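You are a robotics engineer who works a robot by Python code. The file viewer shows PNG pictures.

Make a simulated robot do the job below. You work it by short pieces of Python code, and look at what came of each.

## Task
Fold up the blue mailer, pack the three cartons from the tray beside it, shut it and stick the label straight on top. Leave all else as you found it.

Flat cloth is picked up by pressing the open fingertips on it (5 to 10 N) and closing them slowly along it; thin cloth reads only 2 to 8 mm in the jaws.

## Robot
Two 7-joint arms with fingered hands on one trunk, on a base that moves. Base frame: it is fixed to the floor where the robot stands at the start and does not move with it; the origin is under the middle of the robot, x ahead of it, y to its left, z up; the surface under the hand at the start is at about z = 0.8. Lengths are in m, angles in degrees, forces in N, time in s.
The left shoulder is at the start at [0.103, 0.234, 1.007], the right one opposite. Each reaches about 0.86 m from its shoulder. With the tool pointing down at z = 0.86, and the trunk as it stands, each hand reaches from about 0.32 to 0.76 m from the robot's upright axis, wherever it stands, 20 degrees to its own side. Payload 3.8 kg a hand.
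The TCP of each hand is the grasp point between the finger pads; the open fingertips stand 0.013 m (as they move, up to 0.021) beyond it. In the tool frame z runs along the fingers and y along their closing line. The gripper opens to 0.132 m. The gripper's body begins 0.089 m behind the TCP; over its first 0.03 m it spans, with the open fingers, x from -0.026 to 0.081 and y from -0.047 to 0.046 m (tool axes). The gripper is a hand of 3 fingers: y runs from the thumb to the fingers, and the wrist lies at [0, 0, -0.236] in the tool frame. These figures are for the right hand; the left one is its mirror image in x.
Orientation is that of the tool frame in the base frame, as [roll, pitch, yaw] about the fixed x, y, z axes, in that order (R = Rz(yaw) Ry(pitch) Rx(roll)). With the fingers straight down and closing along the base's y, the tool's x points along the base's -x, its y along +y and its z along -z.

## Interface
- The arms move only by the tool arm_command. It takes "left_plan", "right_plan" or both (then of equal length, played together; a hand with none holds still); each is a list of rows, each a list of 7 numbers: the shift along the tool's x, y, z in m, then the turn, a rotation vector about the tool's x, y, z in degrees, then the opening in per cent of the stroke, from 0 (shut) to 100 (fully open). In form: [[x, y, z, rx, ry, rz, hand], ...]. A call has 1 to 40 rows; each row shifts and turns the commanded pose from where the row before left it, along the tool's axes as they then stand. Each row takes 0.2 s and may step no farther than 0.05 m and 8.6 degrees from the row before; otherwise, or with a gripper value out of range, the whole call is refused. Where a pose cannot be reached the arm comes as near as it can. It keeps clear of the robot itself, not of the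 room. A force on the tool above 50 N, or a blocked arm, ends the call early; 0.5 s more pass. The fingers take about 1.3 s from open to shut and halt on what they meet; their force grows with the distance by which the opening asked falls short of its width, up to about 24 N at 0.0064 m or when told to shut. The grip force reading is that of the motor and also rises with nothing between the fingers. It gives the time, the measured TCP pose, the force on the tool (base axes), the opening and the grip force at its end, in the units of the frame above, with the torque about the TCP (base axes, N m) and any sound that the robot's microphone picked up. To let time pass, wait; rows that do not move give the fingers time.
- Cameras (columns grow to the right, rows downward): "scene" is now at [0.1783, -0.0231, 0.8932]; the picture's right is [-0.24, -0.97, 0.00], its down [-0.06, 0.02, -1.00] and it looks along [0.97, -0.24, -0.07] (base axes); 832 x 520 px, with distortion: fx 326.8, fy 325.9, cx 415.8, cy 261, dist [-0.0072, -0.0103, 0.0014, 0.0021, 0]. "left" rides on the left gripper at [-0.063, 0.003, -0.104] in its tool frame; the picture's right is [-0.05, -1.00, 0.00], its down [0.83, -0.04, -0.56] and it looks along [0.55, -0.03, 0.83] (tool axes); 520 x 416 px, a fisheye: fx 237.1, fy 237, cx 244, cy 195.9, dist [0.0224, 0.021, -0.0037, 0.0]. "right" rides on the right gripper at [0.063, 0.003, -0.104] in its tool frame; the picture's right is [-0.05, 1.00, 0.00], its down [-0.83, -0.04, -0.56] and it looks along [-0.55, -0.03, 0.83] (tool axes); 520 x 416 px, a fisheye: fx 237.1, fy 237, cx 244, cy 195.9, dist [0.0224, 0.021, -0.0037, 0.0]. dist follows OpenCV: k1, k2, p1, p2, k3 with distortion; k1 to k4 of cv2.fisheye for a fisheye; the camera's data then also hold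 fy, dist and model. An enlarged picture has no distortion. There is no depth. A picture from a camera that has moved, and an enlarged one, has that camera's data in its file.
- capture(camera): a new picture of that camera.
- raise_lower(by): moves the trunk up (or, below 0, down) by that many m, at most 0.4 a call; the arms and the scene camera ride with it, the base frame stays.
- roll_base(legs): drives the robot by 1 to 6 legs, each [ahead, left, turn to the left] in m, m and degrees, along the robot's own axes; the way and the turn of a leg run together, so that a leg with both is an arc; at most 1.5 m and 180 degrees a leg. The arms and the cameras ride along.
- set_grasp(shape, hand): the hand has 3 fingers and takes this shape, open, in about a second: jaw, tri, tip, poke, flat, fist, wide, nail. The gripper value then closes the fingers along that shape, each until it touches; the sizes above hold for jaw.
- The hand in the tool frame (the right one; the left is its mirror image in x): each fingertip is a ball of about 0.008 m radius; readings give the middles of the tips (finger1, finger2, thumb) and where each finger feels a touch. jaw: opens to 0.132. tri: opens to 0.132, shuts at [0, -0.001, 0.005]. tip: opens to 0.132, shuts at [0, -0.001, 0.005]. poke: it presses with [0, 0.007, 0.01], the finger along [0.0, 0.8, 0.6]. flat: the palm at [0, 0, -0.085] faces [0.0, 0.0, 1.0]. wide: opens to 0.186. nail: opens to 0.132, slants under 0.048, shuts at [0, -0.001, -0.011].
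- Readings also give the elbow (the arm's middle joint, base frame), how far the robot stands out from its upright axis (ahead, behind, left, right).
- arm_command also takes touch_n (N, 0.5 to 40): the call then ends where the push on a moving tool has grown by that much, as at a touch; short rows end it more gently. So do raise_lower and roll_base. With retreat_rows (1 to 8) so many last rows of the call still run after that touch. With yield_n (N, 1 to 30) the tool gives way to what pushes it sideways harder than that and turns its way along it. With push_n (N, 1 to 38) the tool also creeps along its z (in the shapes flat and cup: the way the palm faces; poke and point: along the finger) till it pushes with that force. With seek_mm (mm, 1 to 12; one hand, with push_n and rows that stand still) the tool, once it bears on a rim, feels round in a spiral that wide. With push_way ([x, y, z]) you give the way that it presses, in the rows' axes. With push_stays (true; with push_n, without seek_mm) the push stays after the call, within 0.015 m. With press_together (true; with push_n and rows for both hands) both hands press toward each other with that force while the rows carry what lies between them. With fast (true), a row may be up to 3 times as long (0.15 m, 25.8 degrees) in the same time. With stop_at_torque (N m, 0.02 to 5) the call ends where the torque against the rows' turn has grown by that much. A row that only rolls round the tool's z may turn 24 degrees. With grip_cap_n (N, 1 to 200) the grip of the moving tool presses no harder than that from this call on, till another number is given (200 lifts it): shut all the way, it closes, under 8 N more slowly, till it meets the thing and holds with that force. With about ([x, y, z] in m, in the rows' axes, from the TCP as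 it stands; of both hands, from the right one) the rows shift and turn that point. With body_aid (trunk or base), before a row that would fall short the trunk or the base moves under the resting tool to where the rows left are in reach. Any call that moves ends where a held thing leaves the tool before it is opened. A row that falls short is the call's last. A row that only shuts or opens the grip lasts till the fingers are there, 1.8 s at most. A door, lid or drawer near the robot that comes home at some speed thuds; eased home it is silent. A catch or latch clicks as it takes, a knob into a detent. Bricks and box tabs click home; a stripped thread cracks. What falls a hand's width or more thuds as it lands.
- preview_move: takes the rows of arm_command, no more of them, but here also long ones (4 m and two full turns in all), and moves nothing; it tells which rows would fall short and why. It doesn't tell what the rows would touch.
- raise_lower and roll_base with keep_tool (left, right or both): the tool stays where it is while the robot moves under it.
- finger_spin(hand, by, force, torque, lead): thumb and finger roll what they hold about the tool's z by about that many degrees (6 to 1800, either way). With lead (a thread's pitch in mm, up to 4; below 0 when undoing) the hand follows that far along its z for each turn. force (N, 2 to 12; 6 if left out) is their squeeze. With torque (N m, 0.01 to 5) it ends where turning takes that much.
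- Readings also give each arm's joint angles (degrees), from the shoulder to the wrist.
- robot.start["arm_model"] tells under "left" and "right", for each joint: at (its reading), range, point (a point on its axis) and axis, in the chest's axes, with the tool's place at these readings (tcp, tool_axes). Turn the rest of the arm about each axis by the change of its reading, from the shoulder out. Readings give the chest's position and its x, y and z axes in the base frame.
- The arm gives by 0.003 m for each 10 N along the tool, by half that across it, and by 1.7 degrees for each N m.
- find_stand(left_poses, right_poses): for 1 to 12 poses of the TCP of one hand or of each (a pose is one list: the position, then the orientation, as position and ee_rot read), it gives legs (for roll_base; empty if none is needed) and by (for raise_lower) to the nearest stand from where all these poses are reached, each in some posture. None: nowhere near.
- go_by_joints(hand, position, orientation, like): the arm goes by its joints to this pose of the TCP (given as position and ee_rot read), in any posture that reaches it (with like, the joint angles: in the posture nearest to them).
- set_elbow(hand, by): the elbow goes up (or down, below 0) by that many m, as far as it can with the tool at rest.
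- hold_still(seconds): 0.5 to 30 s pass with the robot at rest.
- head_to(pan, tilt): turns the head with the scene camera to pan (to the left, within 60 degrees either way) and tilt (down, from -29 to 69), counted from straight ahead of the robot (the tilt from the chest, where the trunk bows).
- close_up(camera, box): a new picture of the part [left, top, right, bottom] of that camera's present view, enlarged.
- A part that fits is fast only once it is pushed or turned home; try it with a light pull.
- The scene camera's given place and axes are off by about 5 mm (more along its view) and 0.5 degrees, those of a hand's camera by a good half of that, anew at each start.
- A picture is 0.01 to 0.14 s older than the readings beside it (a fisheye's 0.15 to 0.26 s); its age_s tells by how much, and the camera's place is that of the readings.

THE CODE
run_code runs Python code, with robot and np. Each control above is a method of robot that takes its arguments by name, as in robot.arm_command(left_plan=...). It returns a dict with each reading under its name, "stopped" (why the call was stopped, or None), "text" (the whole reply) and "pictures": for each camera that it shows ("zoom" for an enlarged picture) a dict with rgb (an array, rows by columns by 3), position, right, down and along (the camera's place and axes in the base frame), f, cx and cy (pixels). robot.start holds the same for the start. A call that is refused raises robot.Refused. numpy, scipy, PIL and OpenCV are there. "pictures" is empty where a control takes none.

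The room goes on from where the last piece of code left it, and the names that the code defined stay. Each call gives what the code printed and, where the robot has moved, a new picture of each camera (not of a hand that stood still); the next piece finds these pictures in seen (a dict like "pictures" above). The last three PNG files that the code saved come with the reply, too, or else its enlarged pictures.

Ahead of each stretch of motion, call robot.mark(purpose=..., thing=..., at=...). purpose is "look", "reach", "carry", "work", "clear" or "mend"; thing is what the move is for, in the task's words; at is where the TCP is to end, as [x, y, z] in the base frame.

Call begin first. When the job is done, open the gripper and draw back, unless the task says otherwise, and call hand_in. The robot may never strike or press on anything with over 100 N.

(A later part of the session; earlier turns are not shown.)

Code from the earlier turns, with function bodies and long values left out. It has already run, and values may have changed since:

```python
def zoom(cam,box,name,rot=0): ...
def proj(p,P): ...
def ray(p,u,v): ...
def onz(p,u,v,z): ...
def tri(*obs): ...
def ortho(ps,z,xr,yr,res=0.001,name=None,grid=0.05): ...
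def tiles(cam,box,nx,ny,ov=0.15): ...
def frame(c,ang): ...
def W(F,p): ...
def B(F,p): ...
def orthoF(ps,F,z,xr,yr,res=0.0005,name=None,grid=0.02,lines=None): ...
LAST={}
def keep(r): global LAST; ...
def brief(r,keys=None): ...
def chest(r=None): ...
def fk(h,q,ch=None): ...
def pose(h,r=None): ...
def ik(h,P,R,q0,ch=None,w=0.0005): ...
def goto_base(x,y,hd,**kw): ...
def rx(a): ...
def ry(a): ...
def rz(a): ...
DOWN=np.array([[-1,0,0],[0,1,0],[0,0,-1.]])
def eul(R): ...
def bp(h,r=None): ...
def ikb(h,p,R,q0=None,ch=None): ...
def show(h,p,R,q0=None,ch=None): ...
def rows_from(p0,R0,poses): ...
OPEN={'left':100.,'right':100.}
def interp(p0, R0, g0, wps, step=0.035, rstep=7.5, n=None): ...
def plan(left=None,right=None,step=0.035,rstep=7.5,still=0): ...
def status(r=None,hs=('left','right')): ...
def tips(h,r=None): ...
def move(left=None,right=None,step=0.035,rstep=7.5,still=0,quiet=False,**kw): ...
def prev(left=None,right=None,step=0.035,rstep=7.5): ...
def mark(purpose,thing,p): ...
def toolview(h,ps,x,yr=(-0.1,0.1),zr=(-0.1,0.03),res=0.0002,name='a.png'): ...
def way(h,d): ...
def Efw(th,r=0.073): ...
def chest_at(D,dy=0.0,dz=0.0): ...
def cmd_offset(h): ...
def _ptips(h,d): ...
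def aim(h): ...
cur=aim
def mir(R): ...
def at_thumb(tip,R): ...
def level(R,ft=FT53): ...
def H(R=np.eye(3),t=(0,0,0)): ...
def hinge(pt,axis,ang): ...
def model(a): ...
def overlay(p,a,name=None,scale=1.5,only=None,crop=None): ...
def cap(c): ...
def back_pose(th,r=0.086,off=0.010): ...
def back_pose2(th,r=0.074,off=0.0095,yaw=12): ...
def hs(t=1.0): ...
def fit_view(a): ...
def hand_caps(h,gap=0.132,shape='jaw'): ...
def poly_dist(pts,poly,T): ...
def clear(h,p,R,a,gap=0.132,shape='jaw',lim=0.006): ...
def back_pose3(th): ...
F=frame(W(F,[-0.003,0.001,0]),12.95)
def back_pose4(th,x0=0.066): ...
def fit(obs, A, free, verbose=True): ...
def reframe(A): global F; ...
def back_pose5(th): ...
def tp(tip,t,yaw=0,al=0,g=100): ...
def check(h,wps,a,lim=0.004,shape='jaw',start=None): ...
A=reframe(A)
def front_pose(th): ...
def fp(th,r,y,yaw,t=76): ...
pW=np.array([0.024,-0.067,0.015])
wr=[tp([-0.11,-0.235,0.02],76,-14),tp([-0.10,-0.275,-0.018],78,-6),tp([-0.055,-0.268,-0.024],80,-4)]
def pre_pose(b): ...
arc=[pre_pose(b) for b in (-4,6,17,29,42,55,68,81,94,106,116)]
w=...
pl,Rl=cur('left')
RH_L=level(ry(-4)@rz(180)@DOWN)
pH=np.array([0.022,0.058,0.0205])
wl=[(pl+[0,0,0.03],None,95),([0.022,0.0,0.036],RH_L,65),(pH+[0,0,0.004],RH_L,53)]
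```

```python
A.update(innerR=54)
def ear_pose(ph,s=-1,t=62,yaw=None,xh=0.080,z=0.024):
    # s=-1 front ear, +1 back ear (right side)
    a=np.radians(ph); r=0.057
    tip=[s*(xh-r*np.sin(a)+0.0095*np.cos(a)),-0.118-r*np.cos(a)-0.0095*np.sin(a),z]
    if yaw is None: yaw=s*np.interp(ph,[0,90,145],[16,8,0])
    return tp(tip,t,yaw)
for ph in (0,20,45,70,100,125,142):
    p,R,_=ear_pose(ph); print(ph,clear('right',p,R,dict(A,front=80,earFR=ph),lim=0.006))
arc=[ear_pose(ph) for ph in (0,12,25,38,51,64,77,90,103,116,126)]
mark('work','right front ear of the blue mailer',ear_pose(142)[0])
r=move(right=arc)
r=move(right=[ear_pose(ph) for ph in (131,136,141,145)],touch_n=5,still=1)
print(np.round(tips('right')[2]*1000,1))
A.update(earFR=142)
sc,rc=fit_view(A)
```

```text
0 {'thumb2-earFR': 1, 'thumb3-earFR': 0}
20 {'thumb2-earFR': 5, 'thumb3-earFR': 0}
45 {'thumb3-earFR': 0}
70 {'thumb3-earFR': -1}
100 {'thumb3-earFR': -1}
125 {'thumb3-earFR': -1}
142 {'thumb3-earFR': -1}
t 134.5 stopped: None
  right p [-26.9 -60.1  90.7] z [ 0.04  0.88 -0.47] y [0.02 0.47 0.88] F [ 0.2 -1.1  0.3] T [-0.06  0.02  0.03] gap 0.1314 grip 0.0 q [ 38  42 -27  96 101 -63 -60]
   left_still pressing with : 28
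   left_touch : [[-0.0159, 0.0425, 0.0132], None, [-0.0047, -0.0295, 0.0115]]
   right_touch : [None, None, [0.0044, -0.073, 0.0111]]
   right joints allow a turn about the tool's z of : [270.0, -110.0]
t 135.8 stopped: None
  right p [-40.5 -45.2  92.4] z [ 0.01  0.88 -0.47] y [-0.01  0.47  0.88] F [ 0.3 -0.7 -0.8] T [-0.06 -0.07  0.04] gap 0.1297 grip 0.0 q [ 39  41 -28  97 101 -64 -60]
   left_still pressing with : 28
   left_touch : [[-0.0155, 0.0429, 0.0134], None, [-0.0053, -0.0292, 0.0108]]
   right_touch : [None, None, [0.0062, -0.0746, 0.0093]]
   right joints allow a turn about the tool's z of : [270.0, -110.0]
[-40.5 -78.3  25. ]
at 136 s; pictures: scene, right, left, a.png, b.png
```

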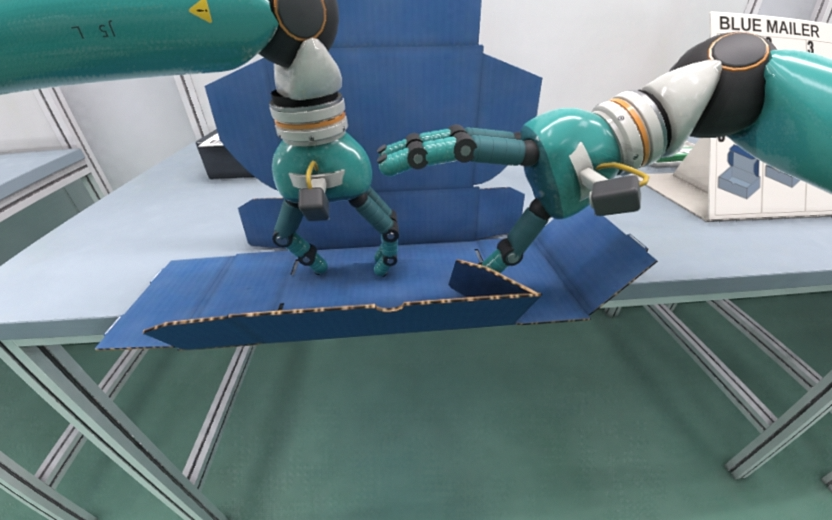

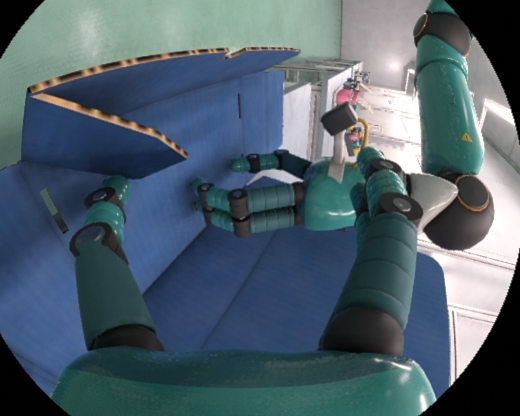

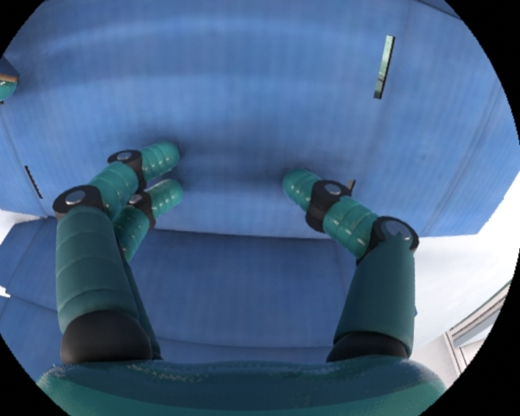

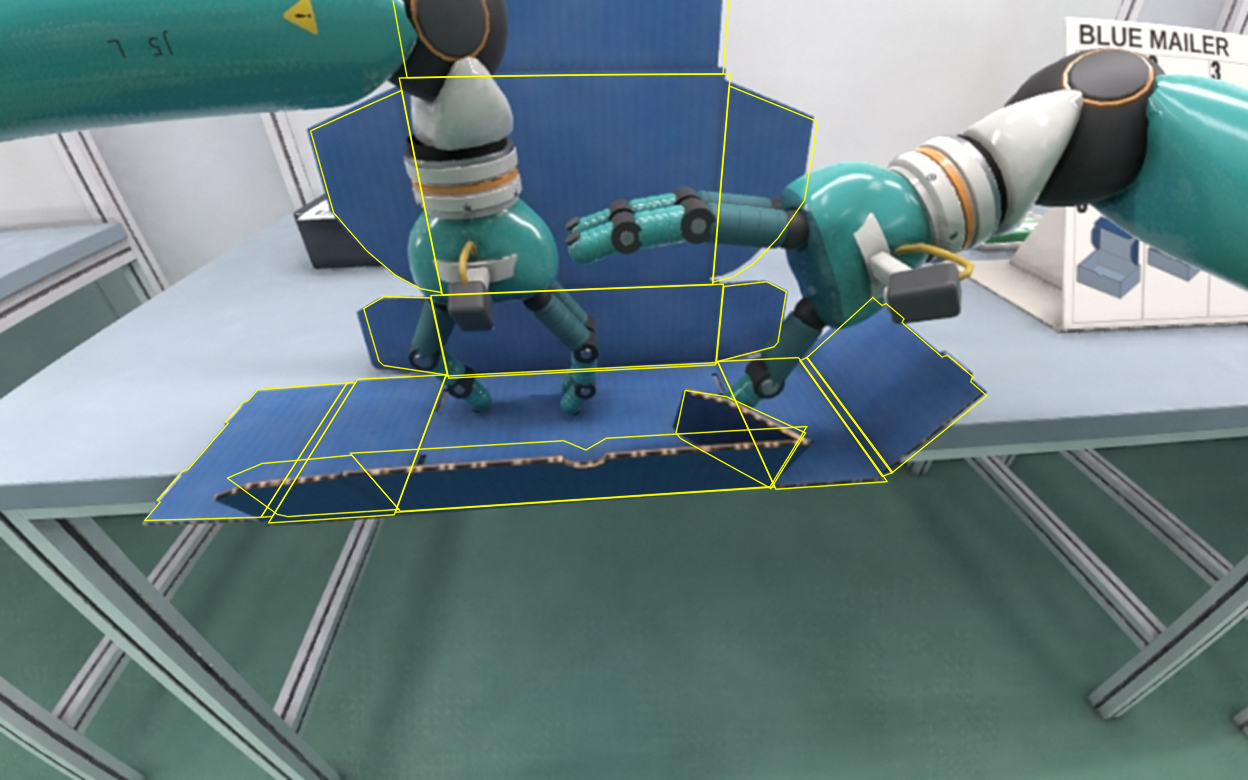

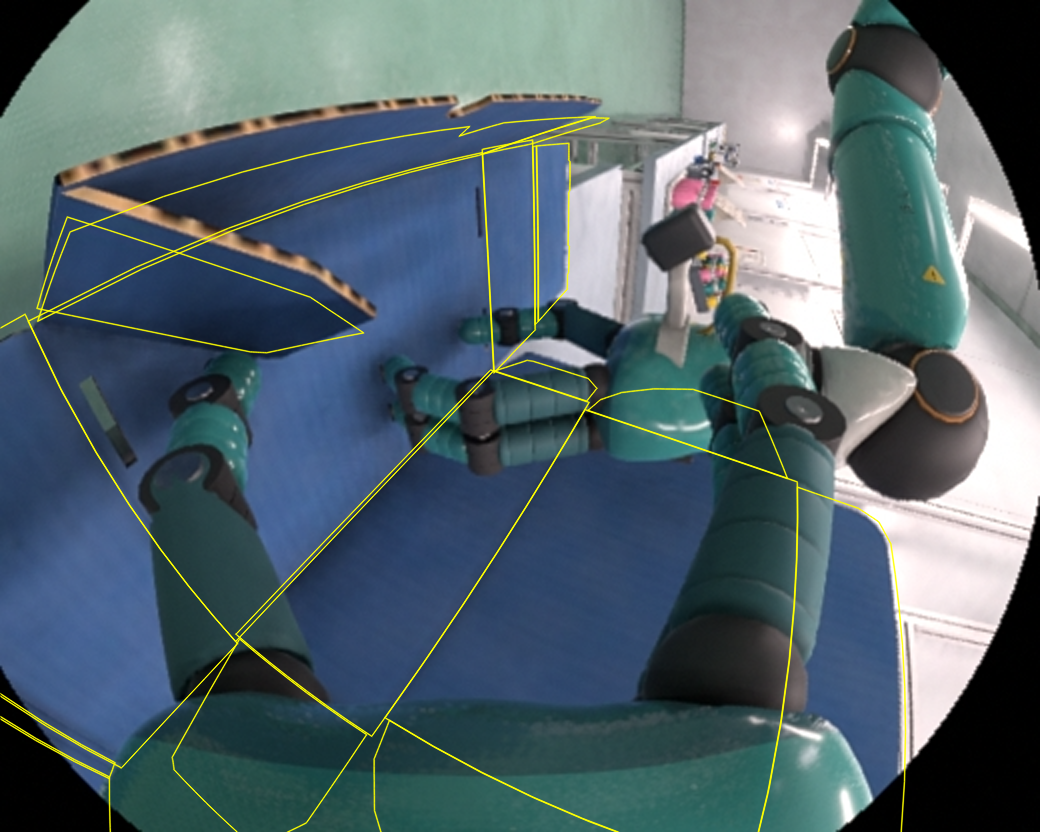

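```python
A.update(front=72,earFR=76,back=84.5)
def wrist_ok(p,R,h='right'):
    sh=B(F,fk(h,LAST[h+'_joint angles'])[2][1]); return np.linalg.norm(p-0.236*R[:,2]-sh)
def score(tip,t,yaw,al,a,allow=('thumb3-earBR','thumb2-earBR')):
    p,R,_=tp(tip,t,yaw,al); c=clear('right',p,R,a,lim=0.02)
    m=min([v for k,v in c.items() if k not in allow and not k.endswith('table') and k not in('thumb3-sideR','thumb3-floor')]+[20])
    return m,round(wrist_ok(p,R),3),c
for tip,ph in (([0.088,-0.203,0.045],-22),([0.118,-0.170,0.024],-22),([0.090,-0.176,0.024],0),([0.055,-0.172,0.024],35)):
    res=[]
    for t in (55,65,75,85):
        for al in (20,30,40,50):
            for yaw in (-10,0,10,20):
                m,d,c=score(tip,t,yaw,al,dict(A,earBR=ph))
                if d<0.612: res.append((m,t,al,yaw,d))
    res.sort(reverse=True); print(tip,res[:8])
```

```text
[0.088, -0.203, 0.045] [(18, 55, 20, 20, np.float64(0.555)), (16, 65, 20, 20, np.float64(0.587)), (14, 55, 30, 20, np.float64(0.523)), (14, 55, 20, 10, np.float64(0.536)), (11, 75, 30, 20, np.float64(0.595)), (11, 65, 30, 20, np.float64(0.558)), (11, 55, 40, 20, np.float64(0.495)), (11, 55, 30, 10, np.float64(0.507))]
[0.118, -0.17, 0.024] [(15, 75, 40, 20, np.float64(0.598)), (14, 75, 30, 10, np.float64(0.601)), (12, 65, 30, 0, np.float64(0.547)), (11, 65, 30, 10, np.float64(0.566)), (10, 65, 30, 20, np.float64(0.585)), (10, 55, 40, 0, np.float64(0.499)), (10, 55, 40, -10, np.float64(0.488)), (9, 75, 50, 20, np.float64(0.577))]
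[0.09, -0.176, 0.024] [(12, 75, 30, 20, np.float64(0.597)), (12, 65, 30, 10, np.float64(0.542)), (12, 65, 20, 20, np.float64(0.589)), (12, 65, 20, 10, np.float64(0.566)), (12, 65, 20, 0, np.float64(0.543)), (11, 65, 40, 20, np.float64(0.534)), (11, 65, 30, 20, np.float64(0.56)), (11, 55, 40, 0, np.float64(0.475))]
[0.055, -0.172, 0.024] [(18, 65, 30, 20, np.float64(0.527)), (18, 65, 20, 20, np.float64(0.555)), (16, 65, 20, 10, np.float64(0.533)), (16, 55, 30, -10, np.float64(0.445)), (15, 65, 30, 10, np.float64(0.509)), (15, 55, 40, 0, np.float64(0.444)), (15, 55, 30, 0, np.float64(0.461)), (15, 55, 20, 20, np.float64(0.524))]
at 136 s; pictures: none, as the robot has not moved
```

```python
def earB_pose(ph,xh=0.078,z=0.024):
    a=np.radians(ph); r=0.057
    tip=[xh-r*np.sin(a)+0.0095*np.cos(a),-0.118-r*np.cos(a)-0.0095*np.sin(a),z]
    return tp(tip,np.interp(ph,[0,145],[65,68]),np.interp(ph,[-25,60,145],[15,12,2]),np.interp(ph,[-25,40,145],[30,24,16]))
w=[ear_pose(125),ear_pose(103),ear_pose(82,z=0.028),tp([0.0,-0.158,0.036],62,4,8),tp([0.05,-0.178,0.046],60,14,17),tp([0.088,-0.204,0.046],60,18,23),tp([0.122,-0.197,0.036],63,16,29),earB_pose(-28)]
check('right',w[3:],A,start=w[2][:2])
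arc=[earB_pose(ph) for ph in (-15,0,13,26,39,52,65,78,91,104,117,128,137,145)]
for ph in (-15,0,26,52,91,128,145):
    p,R,_=earB_pose(ph); print(ph,clear('right',p,R,dict(A,back=88,earBR=ph),lim=0.006))
prev(right=w+arc)
```

```text
0 [-0.018 -0.109  0.098] {'thumb3-earFR': -3}
   1 [-0.016 -0.115  0.1  ] {'thumb3-earFR': 2}
   14 [ 0.078 -0.157  0.089] {'thumb3-earBR': 3}
   15 [ 0.075 -0.147  0.085] {'thumb2-earBR': -1, 'thumb3-earBR': -2}
   16 [ 0.072 -0.137  0.081] {'thumb2-earBR': -8, 'thumb3-earBR': -5}
-15 {'thumb2-earBR': -7, 'thumb3-earBR': -7}
0 {'thumb2-earBR': -3, 'thumb3-earBR': -3}
26 {'thumb2-earBR': 4, 'thumb3-earBR': 0}
52 {'thumb3-earBR': 0}
91 {'thumb3-earBR': -1}
128 {'thumb3-earBR': -1}
145 {'thumb3-earBR': -1}
26 rows; every row is in reach
right fingertips at the last pose, as now bent (base frame): [[0.364, -0.218, 0.952], [0.386, -0.212, 0.959], [0.427, -0.262, 0.824]]
at 136 s; pictures: scene
```

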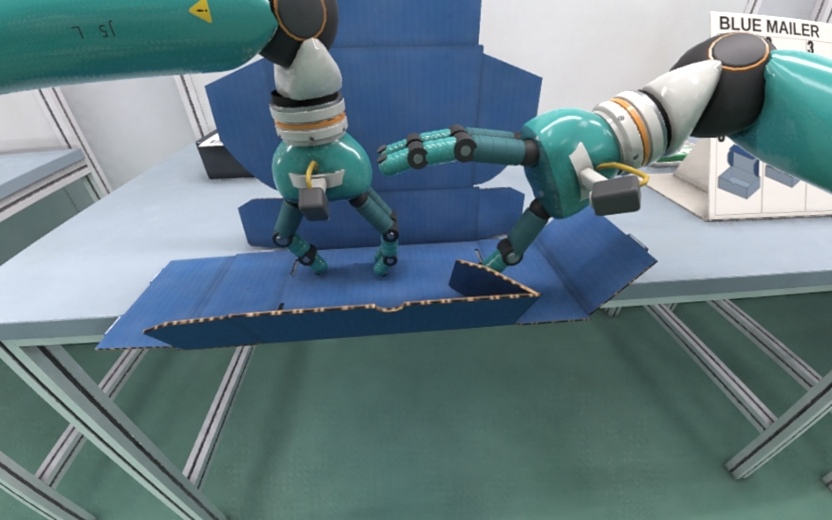

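```python
w[-1]=earB_pose(-33)
mark('reach','right back ear of the blue mailer',w[-1][0])
r=move(right=w)
mark('work','right back ear of the blue mailer',arc[-1][0])
r=move(right=arc[:-2])
r=move(right=[earB_pose(ph) for ph in (134,140,146)],touch_n=5)
A.update(earBR=142)
sc,rc=fit_view(A)
```

```text
t 138.9 stopped: None
  right p [  75.7 -133.1   82.1] z [ 0.01  0.87 -0.49] y [-0.55  0.41  0.73] F [ 0.4  0.  -0.5] T [0.01 0.02 0.02] gap 0.1315 grip 0.1 q [  53   37  -22   58  105  -81 -115]
   left_still pressing with : 28
   left_touch : [[-0.0155, 0.0434, 0.0129], None, [-0.0053, -0.031, 0.0111]]
   right joints allow a turn about the tool's z of : [300.0, -50.0]
t 141.7 stopped: None
  right p [  6.  -62.8  92.5] z [ 0.05  0.92 -0.38] y [-0.3   0.38  0.88] F [-0.2 -1.  -0.1] T [-0.06  0.02 -0.01] gap 0.1313 grip 0.0 q [ 40  38 -23  85 106 -66 -88]
   left_still pressing with : 28
   left_touch : [[-0.0158, 0.0434, 0.0129], None, [-0.0056, -0.0308, 0.0109]]
   right_touch : [None, None, [-0.0051, -0.0745, 0.0112]]
   right joints allow a turn about the tool's z of : [290.0, -80.0]
t 143.0 stopped: None
  right p [ 17.9 -50.   93.8] z [ 0.07  0.93 -0.37] y [-0.27  0.38  0.89] F [-0.2  0.3  0.2] T [-0.01  0.02 -0.02] gap 0.1317 grip 0.1 q [ 42  36 -24  84 105 -65 -86]
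   left_still pressing with : 28
   left_touch : [[-0.0167, 0.0434, 0.0122], None, [-0.0049, -0.0308, 0.0113]]
   right_touch : [None, None, [-0.0046, -0.0839, 0.0109]]
   right joints allow a turn about the tool's z of : [290.0, -80.0]
at 143 s; pictures: scene, right, a.png, b.png
```

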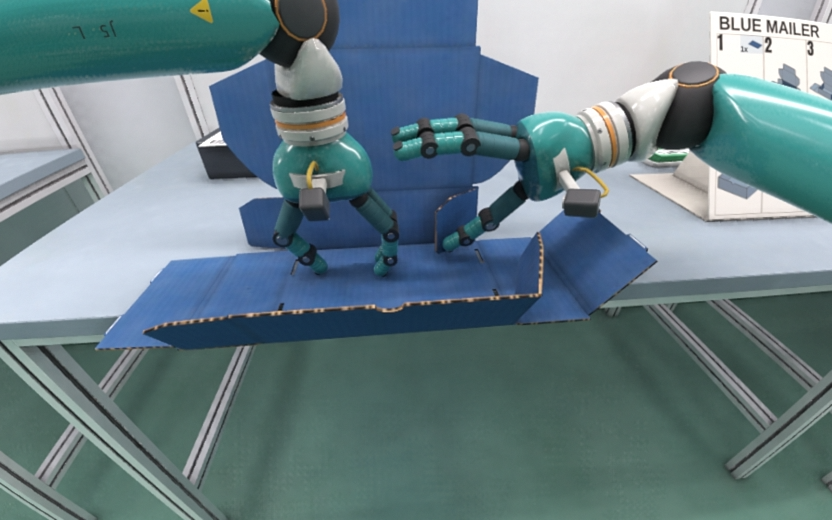

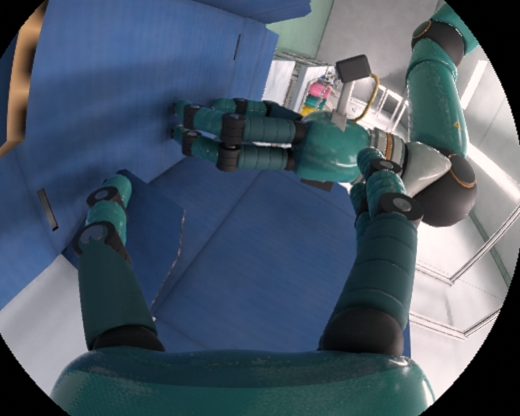

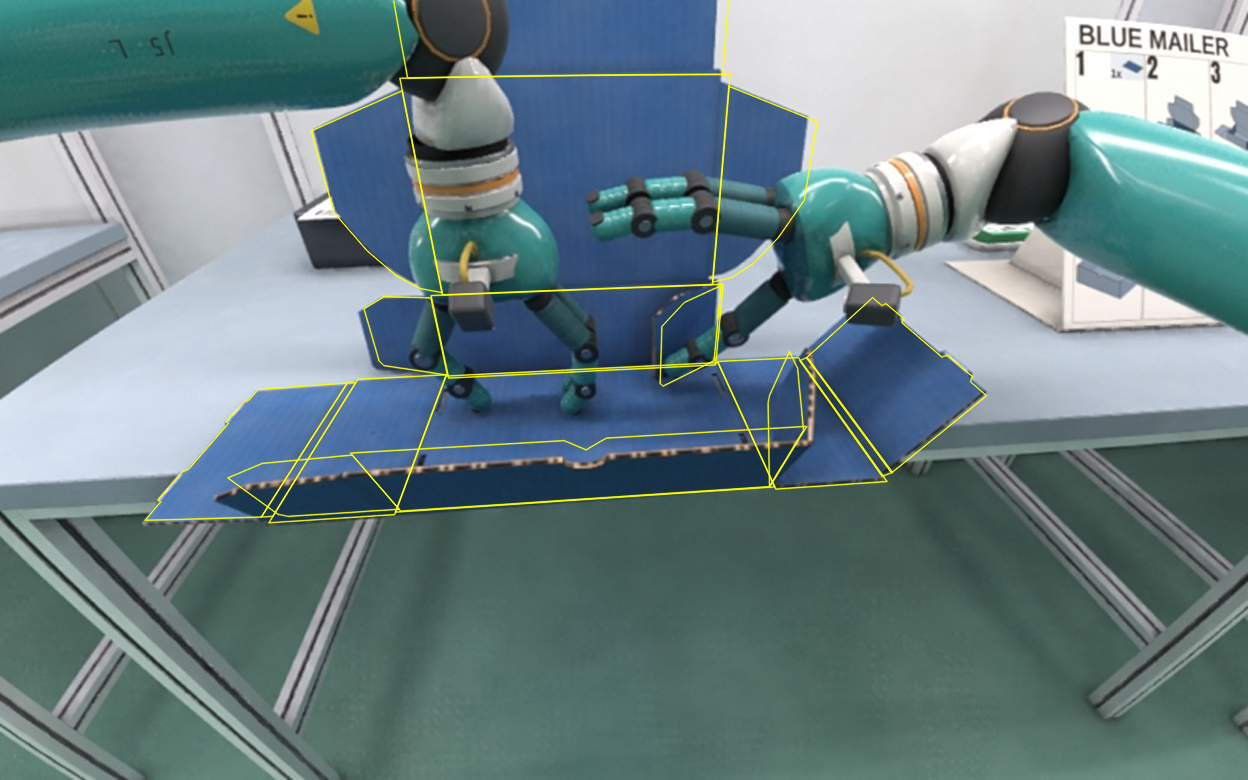

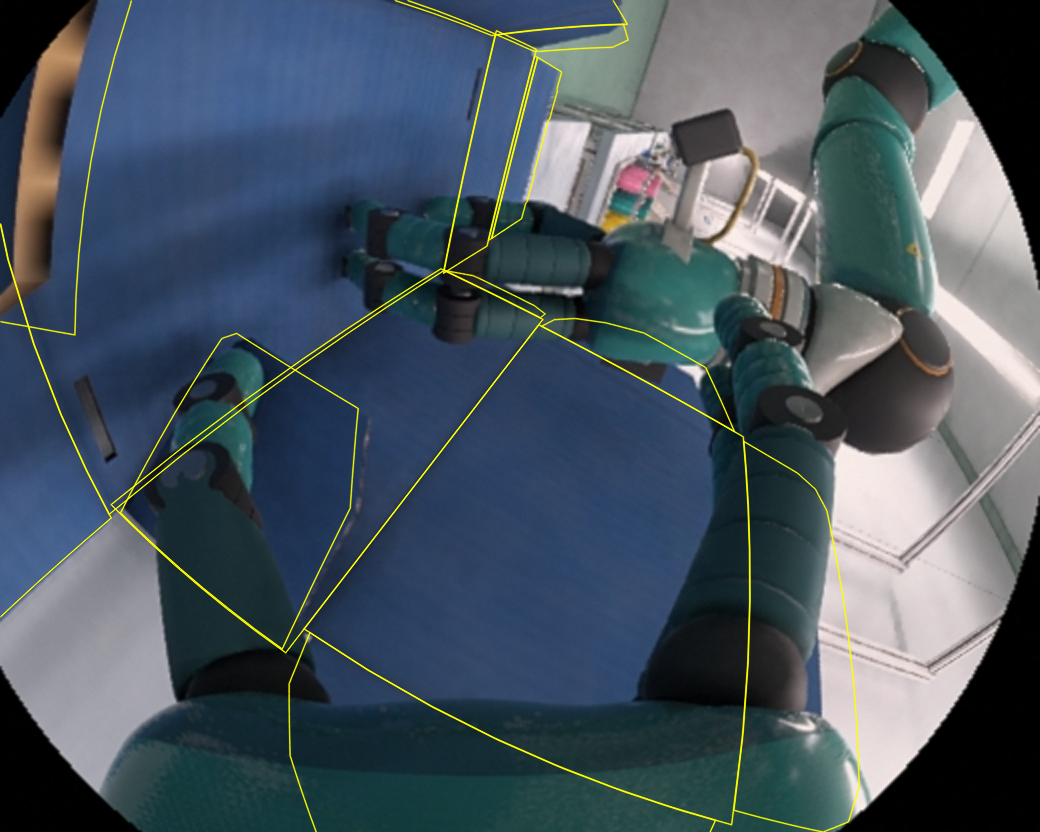

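```python
A.update(front=65,earFR=65,earBR=84,back=82)
w=[earB_pose(125),earB_pose(100),earB_pose(76,z=0.028),tp([0.005,-0.172,0.032],62,2,8),tp([-0.06,-0.178,0.028],62,-4,0),tp([-0.10,-0.18,0.018],68,-8),tp([-0.102,-0.18,-0.02],78,-6),tp([-0.054,-0.176,-0.024],82,-3)]
check('right',w[3:],A,start=w[2][:2])
def side_pose(g):
    r=np.interp(g,[0,90],[0.057,0.051]); off=np.interp(g,[0,30,60],[0.015,0.011,0.0095]); a=np.radians(g)
    return tp([np.interp(g,[30,85],[-0.052,-0.004]),-0.1205-r*np.cos(a)-off*np.sin(a),0.0015+r*np.sin(a)-off*np.cos(a)],np.interp(g,[0,50,90],[82,80,72]),np.interp(g,[0,90],[-3,0]))
for g in (0,15,30,45,60,75,90):
    p,R,_=side_pose(g); print(g,clear('right',p,R,dict(A,sideR=g),lim=0.006))
prev(right=w+[side_pose(g) for g in range(0,91,10)])
mark('reach','right side wall of the blue mailer',w[-1][0])
r=move(right=w)
sc,rc=fit_view(A)
```

```text
15 [-0.077 -0.169  0.053] {'thumb2-sideR': 3}
   16 [-0.065 -0.169  0.052] {'thumb2-sideR': 4, 'thumb2-stripR': 3, 'thumb2-innerR': 4}
0 {'thumb1-innerR': 3, 'thumb2-sideR': -4, 'thumb2-stripR': -5, 'thumb2-innerR': -4, 'thumb3-sideR': -4, 'thumb3-stripR': -3, 'thumb3-innerR': 3}
15 {'thumb2-sideR': -1, 'thumb2-stripR': -1, 'thumb2-innerR': 1, 'thumb3-sideR': -1, 'thumb3-stripR': -1, 'thumb3-innerR': 5}
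30 {'thumb2-sideR': 2, 'thumb2-stripR': 2, 'thumb3-sideR': 0, 'thumb3-stripR': 3}
45 {'thumb3-sideR': 0}
60 {'thumb3-earFR': -3, 'thumb3-sideR': -1}
75 {'thumb3-earFR': 6, 'thumb3-sideR': -1}
90 {'thumb3-sideR': -1}
24 rows; every row is in reach
right fingertips at the last pose, as now bent (base frame): [[0.376, -0.28, 0.994], [0.4, -0.274, 0.994], [0.398, -0.322, 0.852]]
t 146.3 stopped: None
  right p [ -53.9 -168.1   50.5] z [ 0.05  0.99 -0.14] y [0.   0.14 0.99] F [ 0.6 -1.1  0.4] T [0.02 0.01 0.01] gap 0.1317 grip 0.0 q [ 24  39 -12  78 124 -78 -93]
   left_still pressing with : 28
   left_touch : [[-0.016, 0.0433, 0.013], None, [-0.0055, -0.0312, 0.0111]]
   right joints allow a turn about the tool's z of : [280.0, -80.0]
at 146 s; pictures: scene, right, a.png, b.png
```

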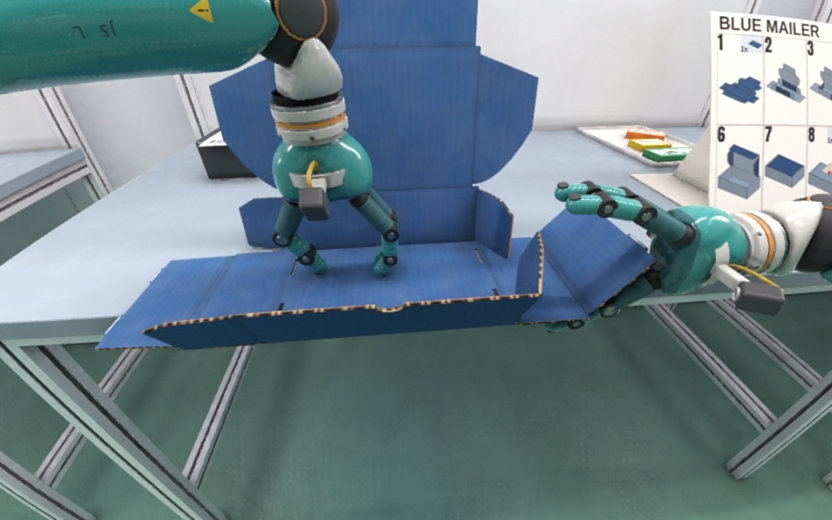

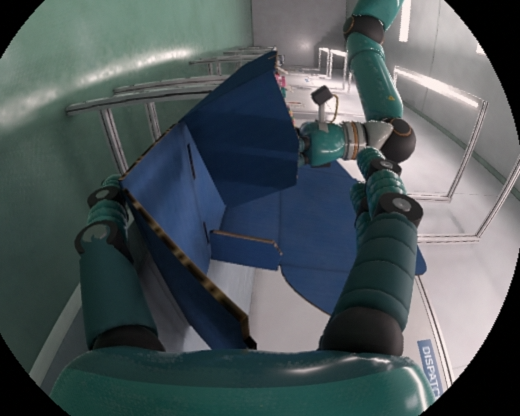

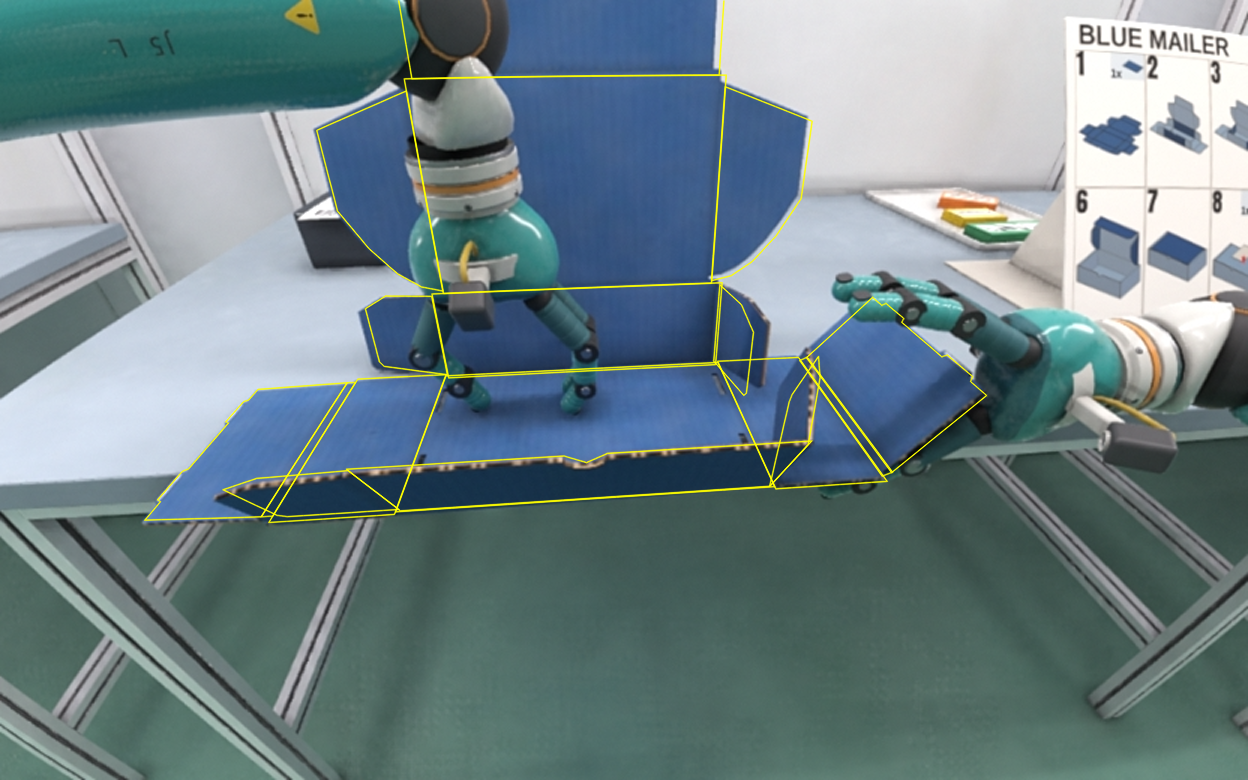

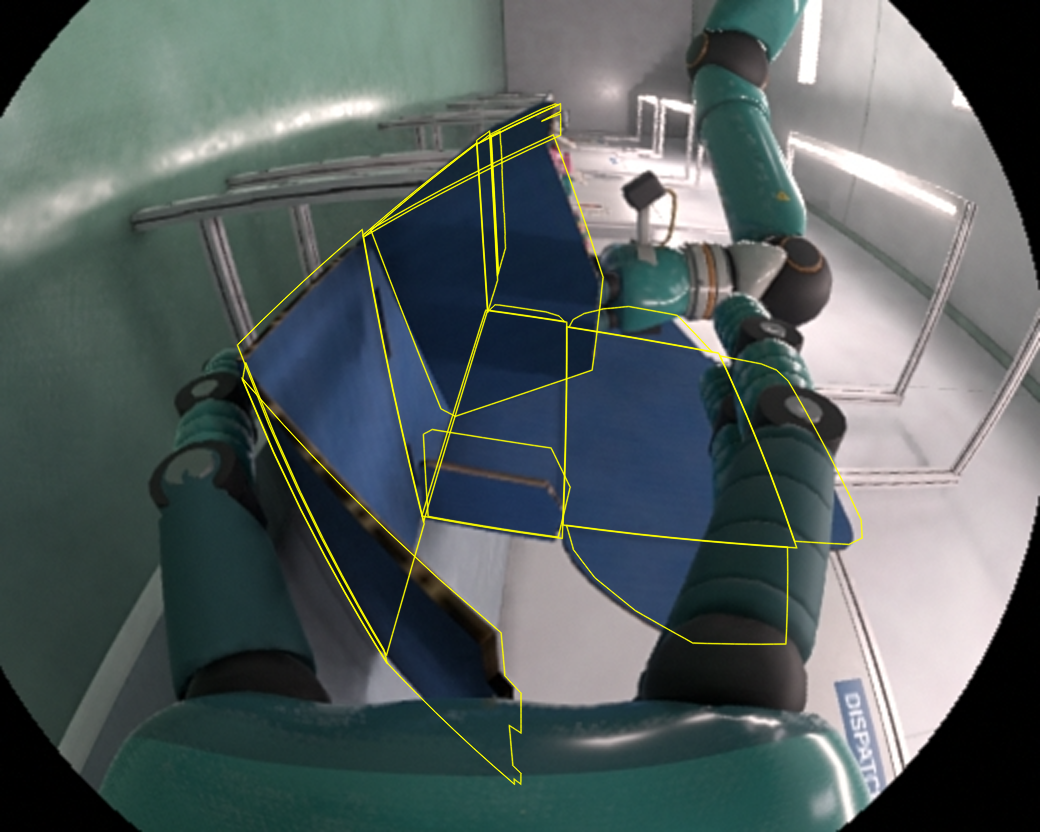

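```python
arc=[side_pose(g) for g in (-3,8,20,32,44,56,68,80,90)]
mark('work','right side wall of the blue mailer',arc[-1][0])
r=move(right=arc,still=2)
print(np.round(tips('right')*1000,1))
A.update(sideR=90,earFR=90,earBR=90)
sc,rc=fit_view(A)
```

```text
t 148.6 stopped: None
  right p [  -3.2 -109.9  125.9] z [ 0.    0.95 -0.32] y [0.   0.32 0.95] F [-2.4 -3.3 -1.3] T [-0.22  0.15 -0.03] gap 0.1317 grip 0.0 q [ 39  43 -20  84 116 -73 -74]
   left_mean force : [1.74, -5.17, 28.14]
   left_still pressing with : 28
   left_touch : [[-0.0158, 0.0433, 0.0133], None, [-0.0044, -0.0307, 0.012]]
   right_mean force : [-1.07, -3.37, -0.6]
   right_touch : [None, None, [0.0003, -0.0714, 0.0113]]
   right joints allow a turn about the tool's z of : [270.0, -100.0]
[[ -15.4  -80.9  193.9]
 [   8.8  -82.4  193.7]
 [  -2.8 -129.3   54.4]]
at 149 s; pictures: scene, right, a.png, b.png
```

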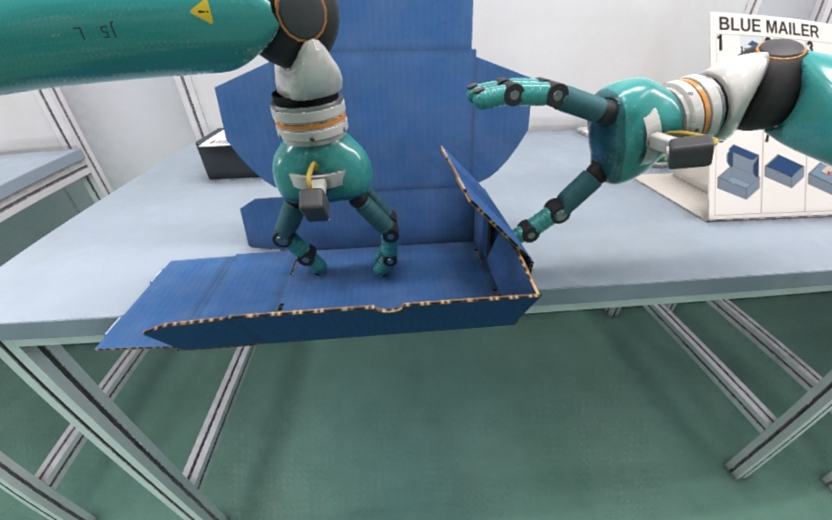

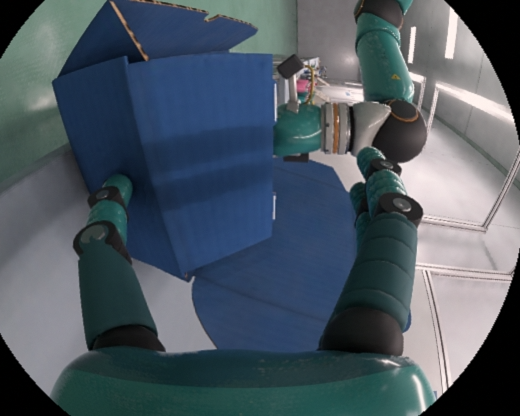

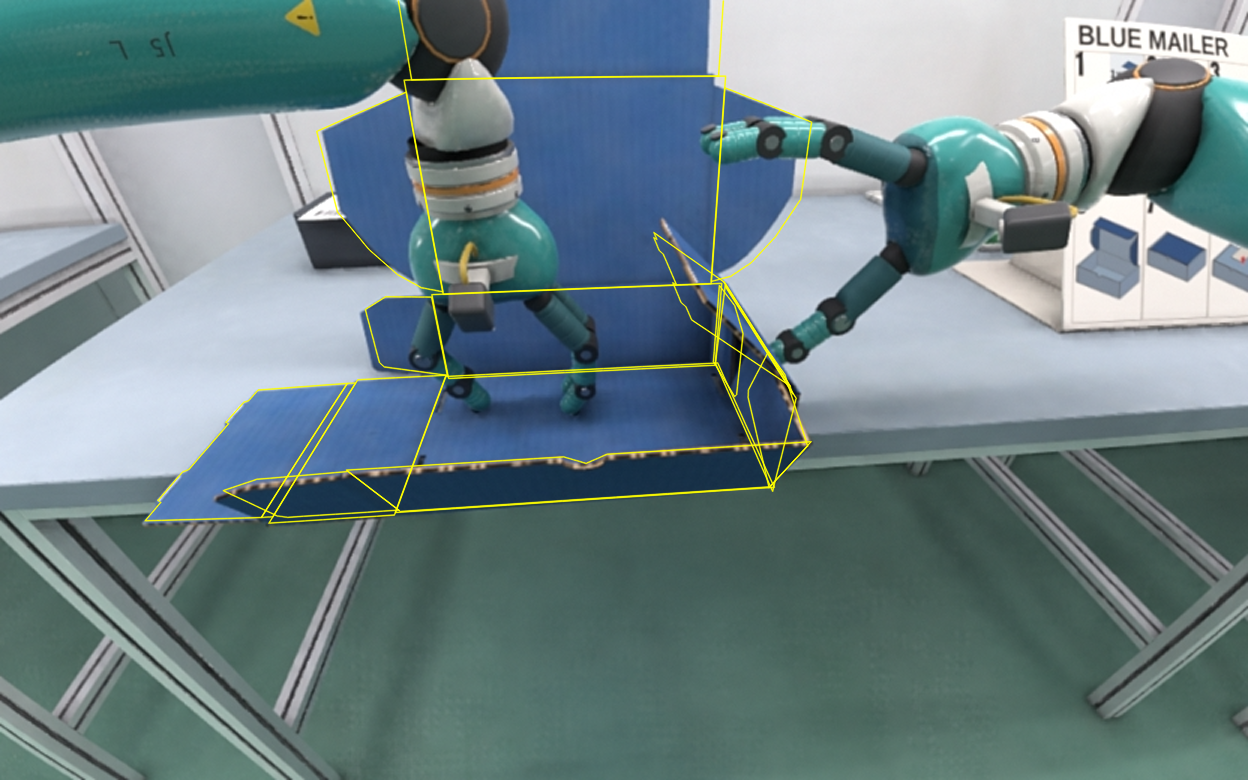

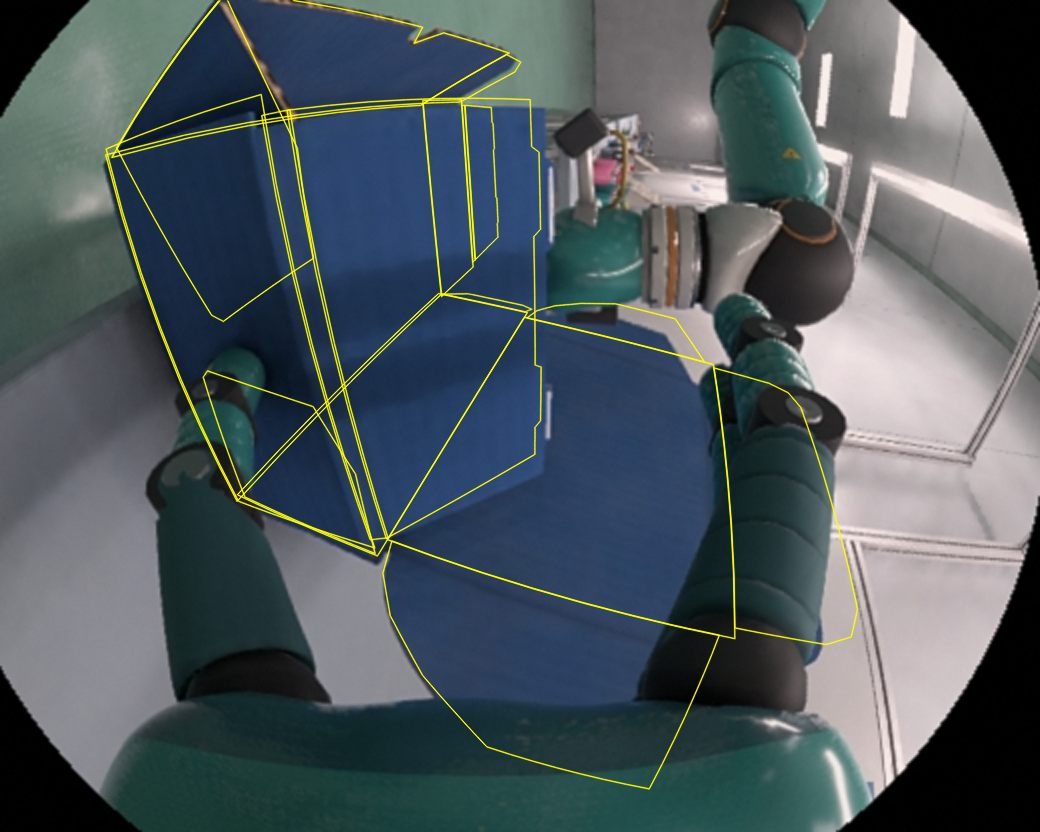

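```python
p=zoom('right',[50,0,190,110],'a.png')
p=zoom('right',[140,220,250,320],'b.png')
p=zoom('scene',[430,135,570,335],'c.png')
A=fit([(sc,'lid',1,475,50),(sc,'front',1,540,296),(sc,'front',5,228,318),(sc,'innerR',10,441,147),(rc,'innerR',(0.070,-0.276,0),272,235),(rc,'innerR',(-0.070,-0.276,0),272,54),(rc,'sideR',(-0.078,-0.196,0),127,57),(rc,'sideR',(0.078,-0.196,0),187,280)],A,['back','front','sideR','innerR'])
```

```text
{'back': 75.8942, 'front': 62.7401, 'sideR': 88.9901, 'innerR': 50.4432} [  2   4   1   1   2  -1  -1   3   1  -2   2  -7  -5 -13  -4  -3]
at 149 s; pictures: a.png, b.png, c.png
```

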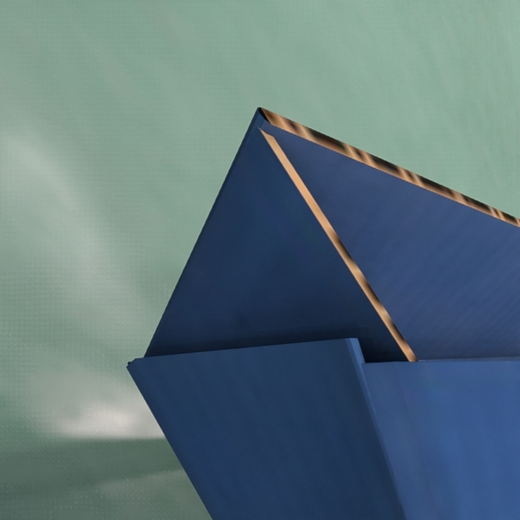

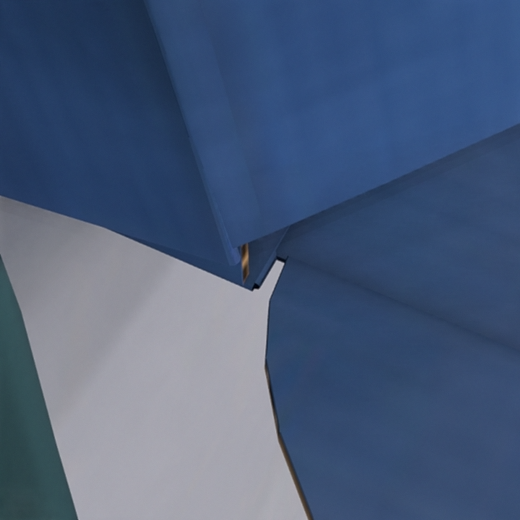

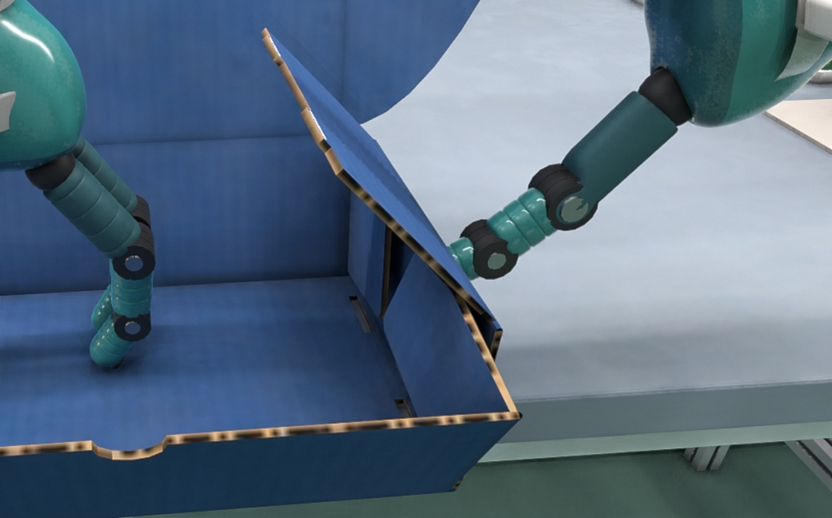

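```python
def side_pose2(g,x=-0.004):
    r=np.interp(g,[0,90],[0.057,0.051]); off=np.interp(g,[0,30,60],[0.015,0.011,0.0095]); a=np.radians(g)
    return tp([x,-0.1205-r*np.cos(a)-off*np.sin(a),0.0015+r*np.sin(a)-off*np.cos(a)],np.interp(g,[0,50,90],[80,78,72]),0)
w=[side_pose2(g) for g in (75,60,45,32)]
mark('mend','right side wall of the blue mailer',w[-1][0])
r=move(right=w)
A.update(sideR=33,earFR=72,earBR=75,front=64,back=78)
RX=mir(rz(90)@DOWN)
pl,Rl=cur('left')
wl=[(pl+[0,0,0.04],None,53),([0.0,0.058,0.095],ry(5)@mir(rz(30)@DOWN),70),([-0.042,0.055,0.10],ry(20)@RX,100)]
check('left',wl,A); prev(left=wl)
mark('mend','front wall of the blue mailer',wl[-1][0])
r=move(left=wl)
r=keep(robot.set_grasp(shape='wide',hand='left')); OPEN['left']=100.
print(r['left_fingertips'],r['left_finger_gap']); print(np.round(tips('left')*1000))
sc,rc=fit_view(A)
```

```text
t 149.9 stopped: None
  right p [  -4.  -160.7   95.5] z [ 0.    0.98 -0.19] y [0.   0.19 0.98] F [ 0.3 -0.3 -0.8] T [0.04 0.   0.02] gap 0.1316 grip 0.1 q [ 36  42 -16  72 124 -80 -88]
   left_still pressing with : 28
   left_touch : [[-0.0155, 0.0422, 0.0127], None, [-0.0046, -0.0313, 0.0111]]
   right joints allow a turn about the tool's z of : [280.0, -90.0]
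   0 [0.022 0.059 0.015] {'fing3-floor': 0, 'fing3-table': 3, 'thumb3-floor': -1, 'thumb3-table': 2}
16 rows; every row is in reach
left fingertips at the last pose, as now bent (base frame): [[0.277, -0.148, 0.911], [0.282, -0.172, 0.91], [0.346, -0.145, 0.889]]
t 154.1 stopped: None
  left p [-42.7  55.9  99.4] z [-0.34 -0.   -0.94] y [-0.94  0.    0.34] F [ 0.   0.2 -0.9] T [-0.04 -0.02  0.03] gap 0.132 grip 0.0 q [ 83  31 -64  76 -86 102  62]
   left joints allow a turn about the tool's z of : [230.0, -110.0]
[[-0.0115, 0.1017, -0.0126], [0.0124, 0.1016, -0.0117], [-0.0006, -0.1004, -0.0144]] 0.1853
[[-134.   68.  146.]
 [-134.   44.  145.]
 [  57.   56.   79.]]
at 155 s; pictures: scene, right, left, a.png, b.png
```

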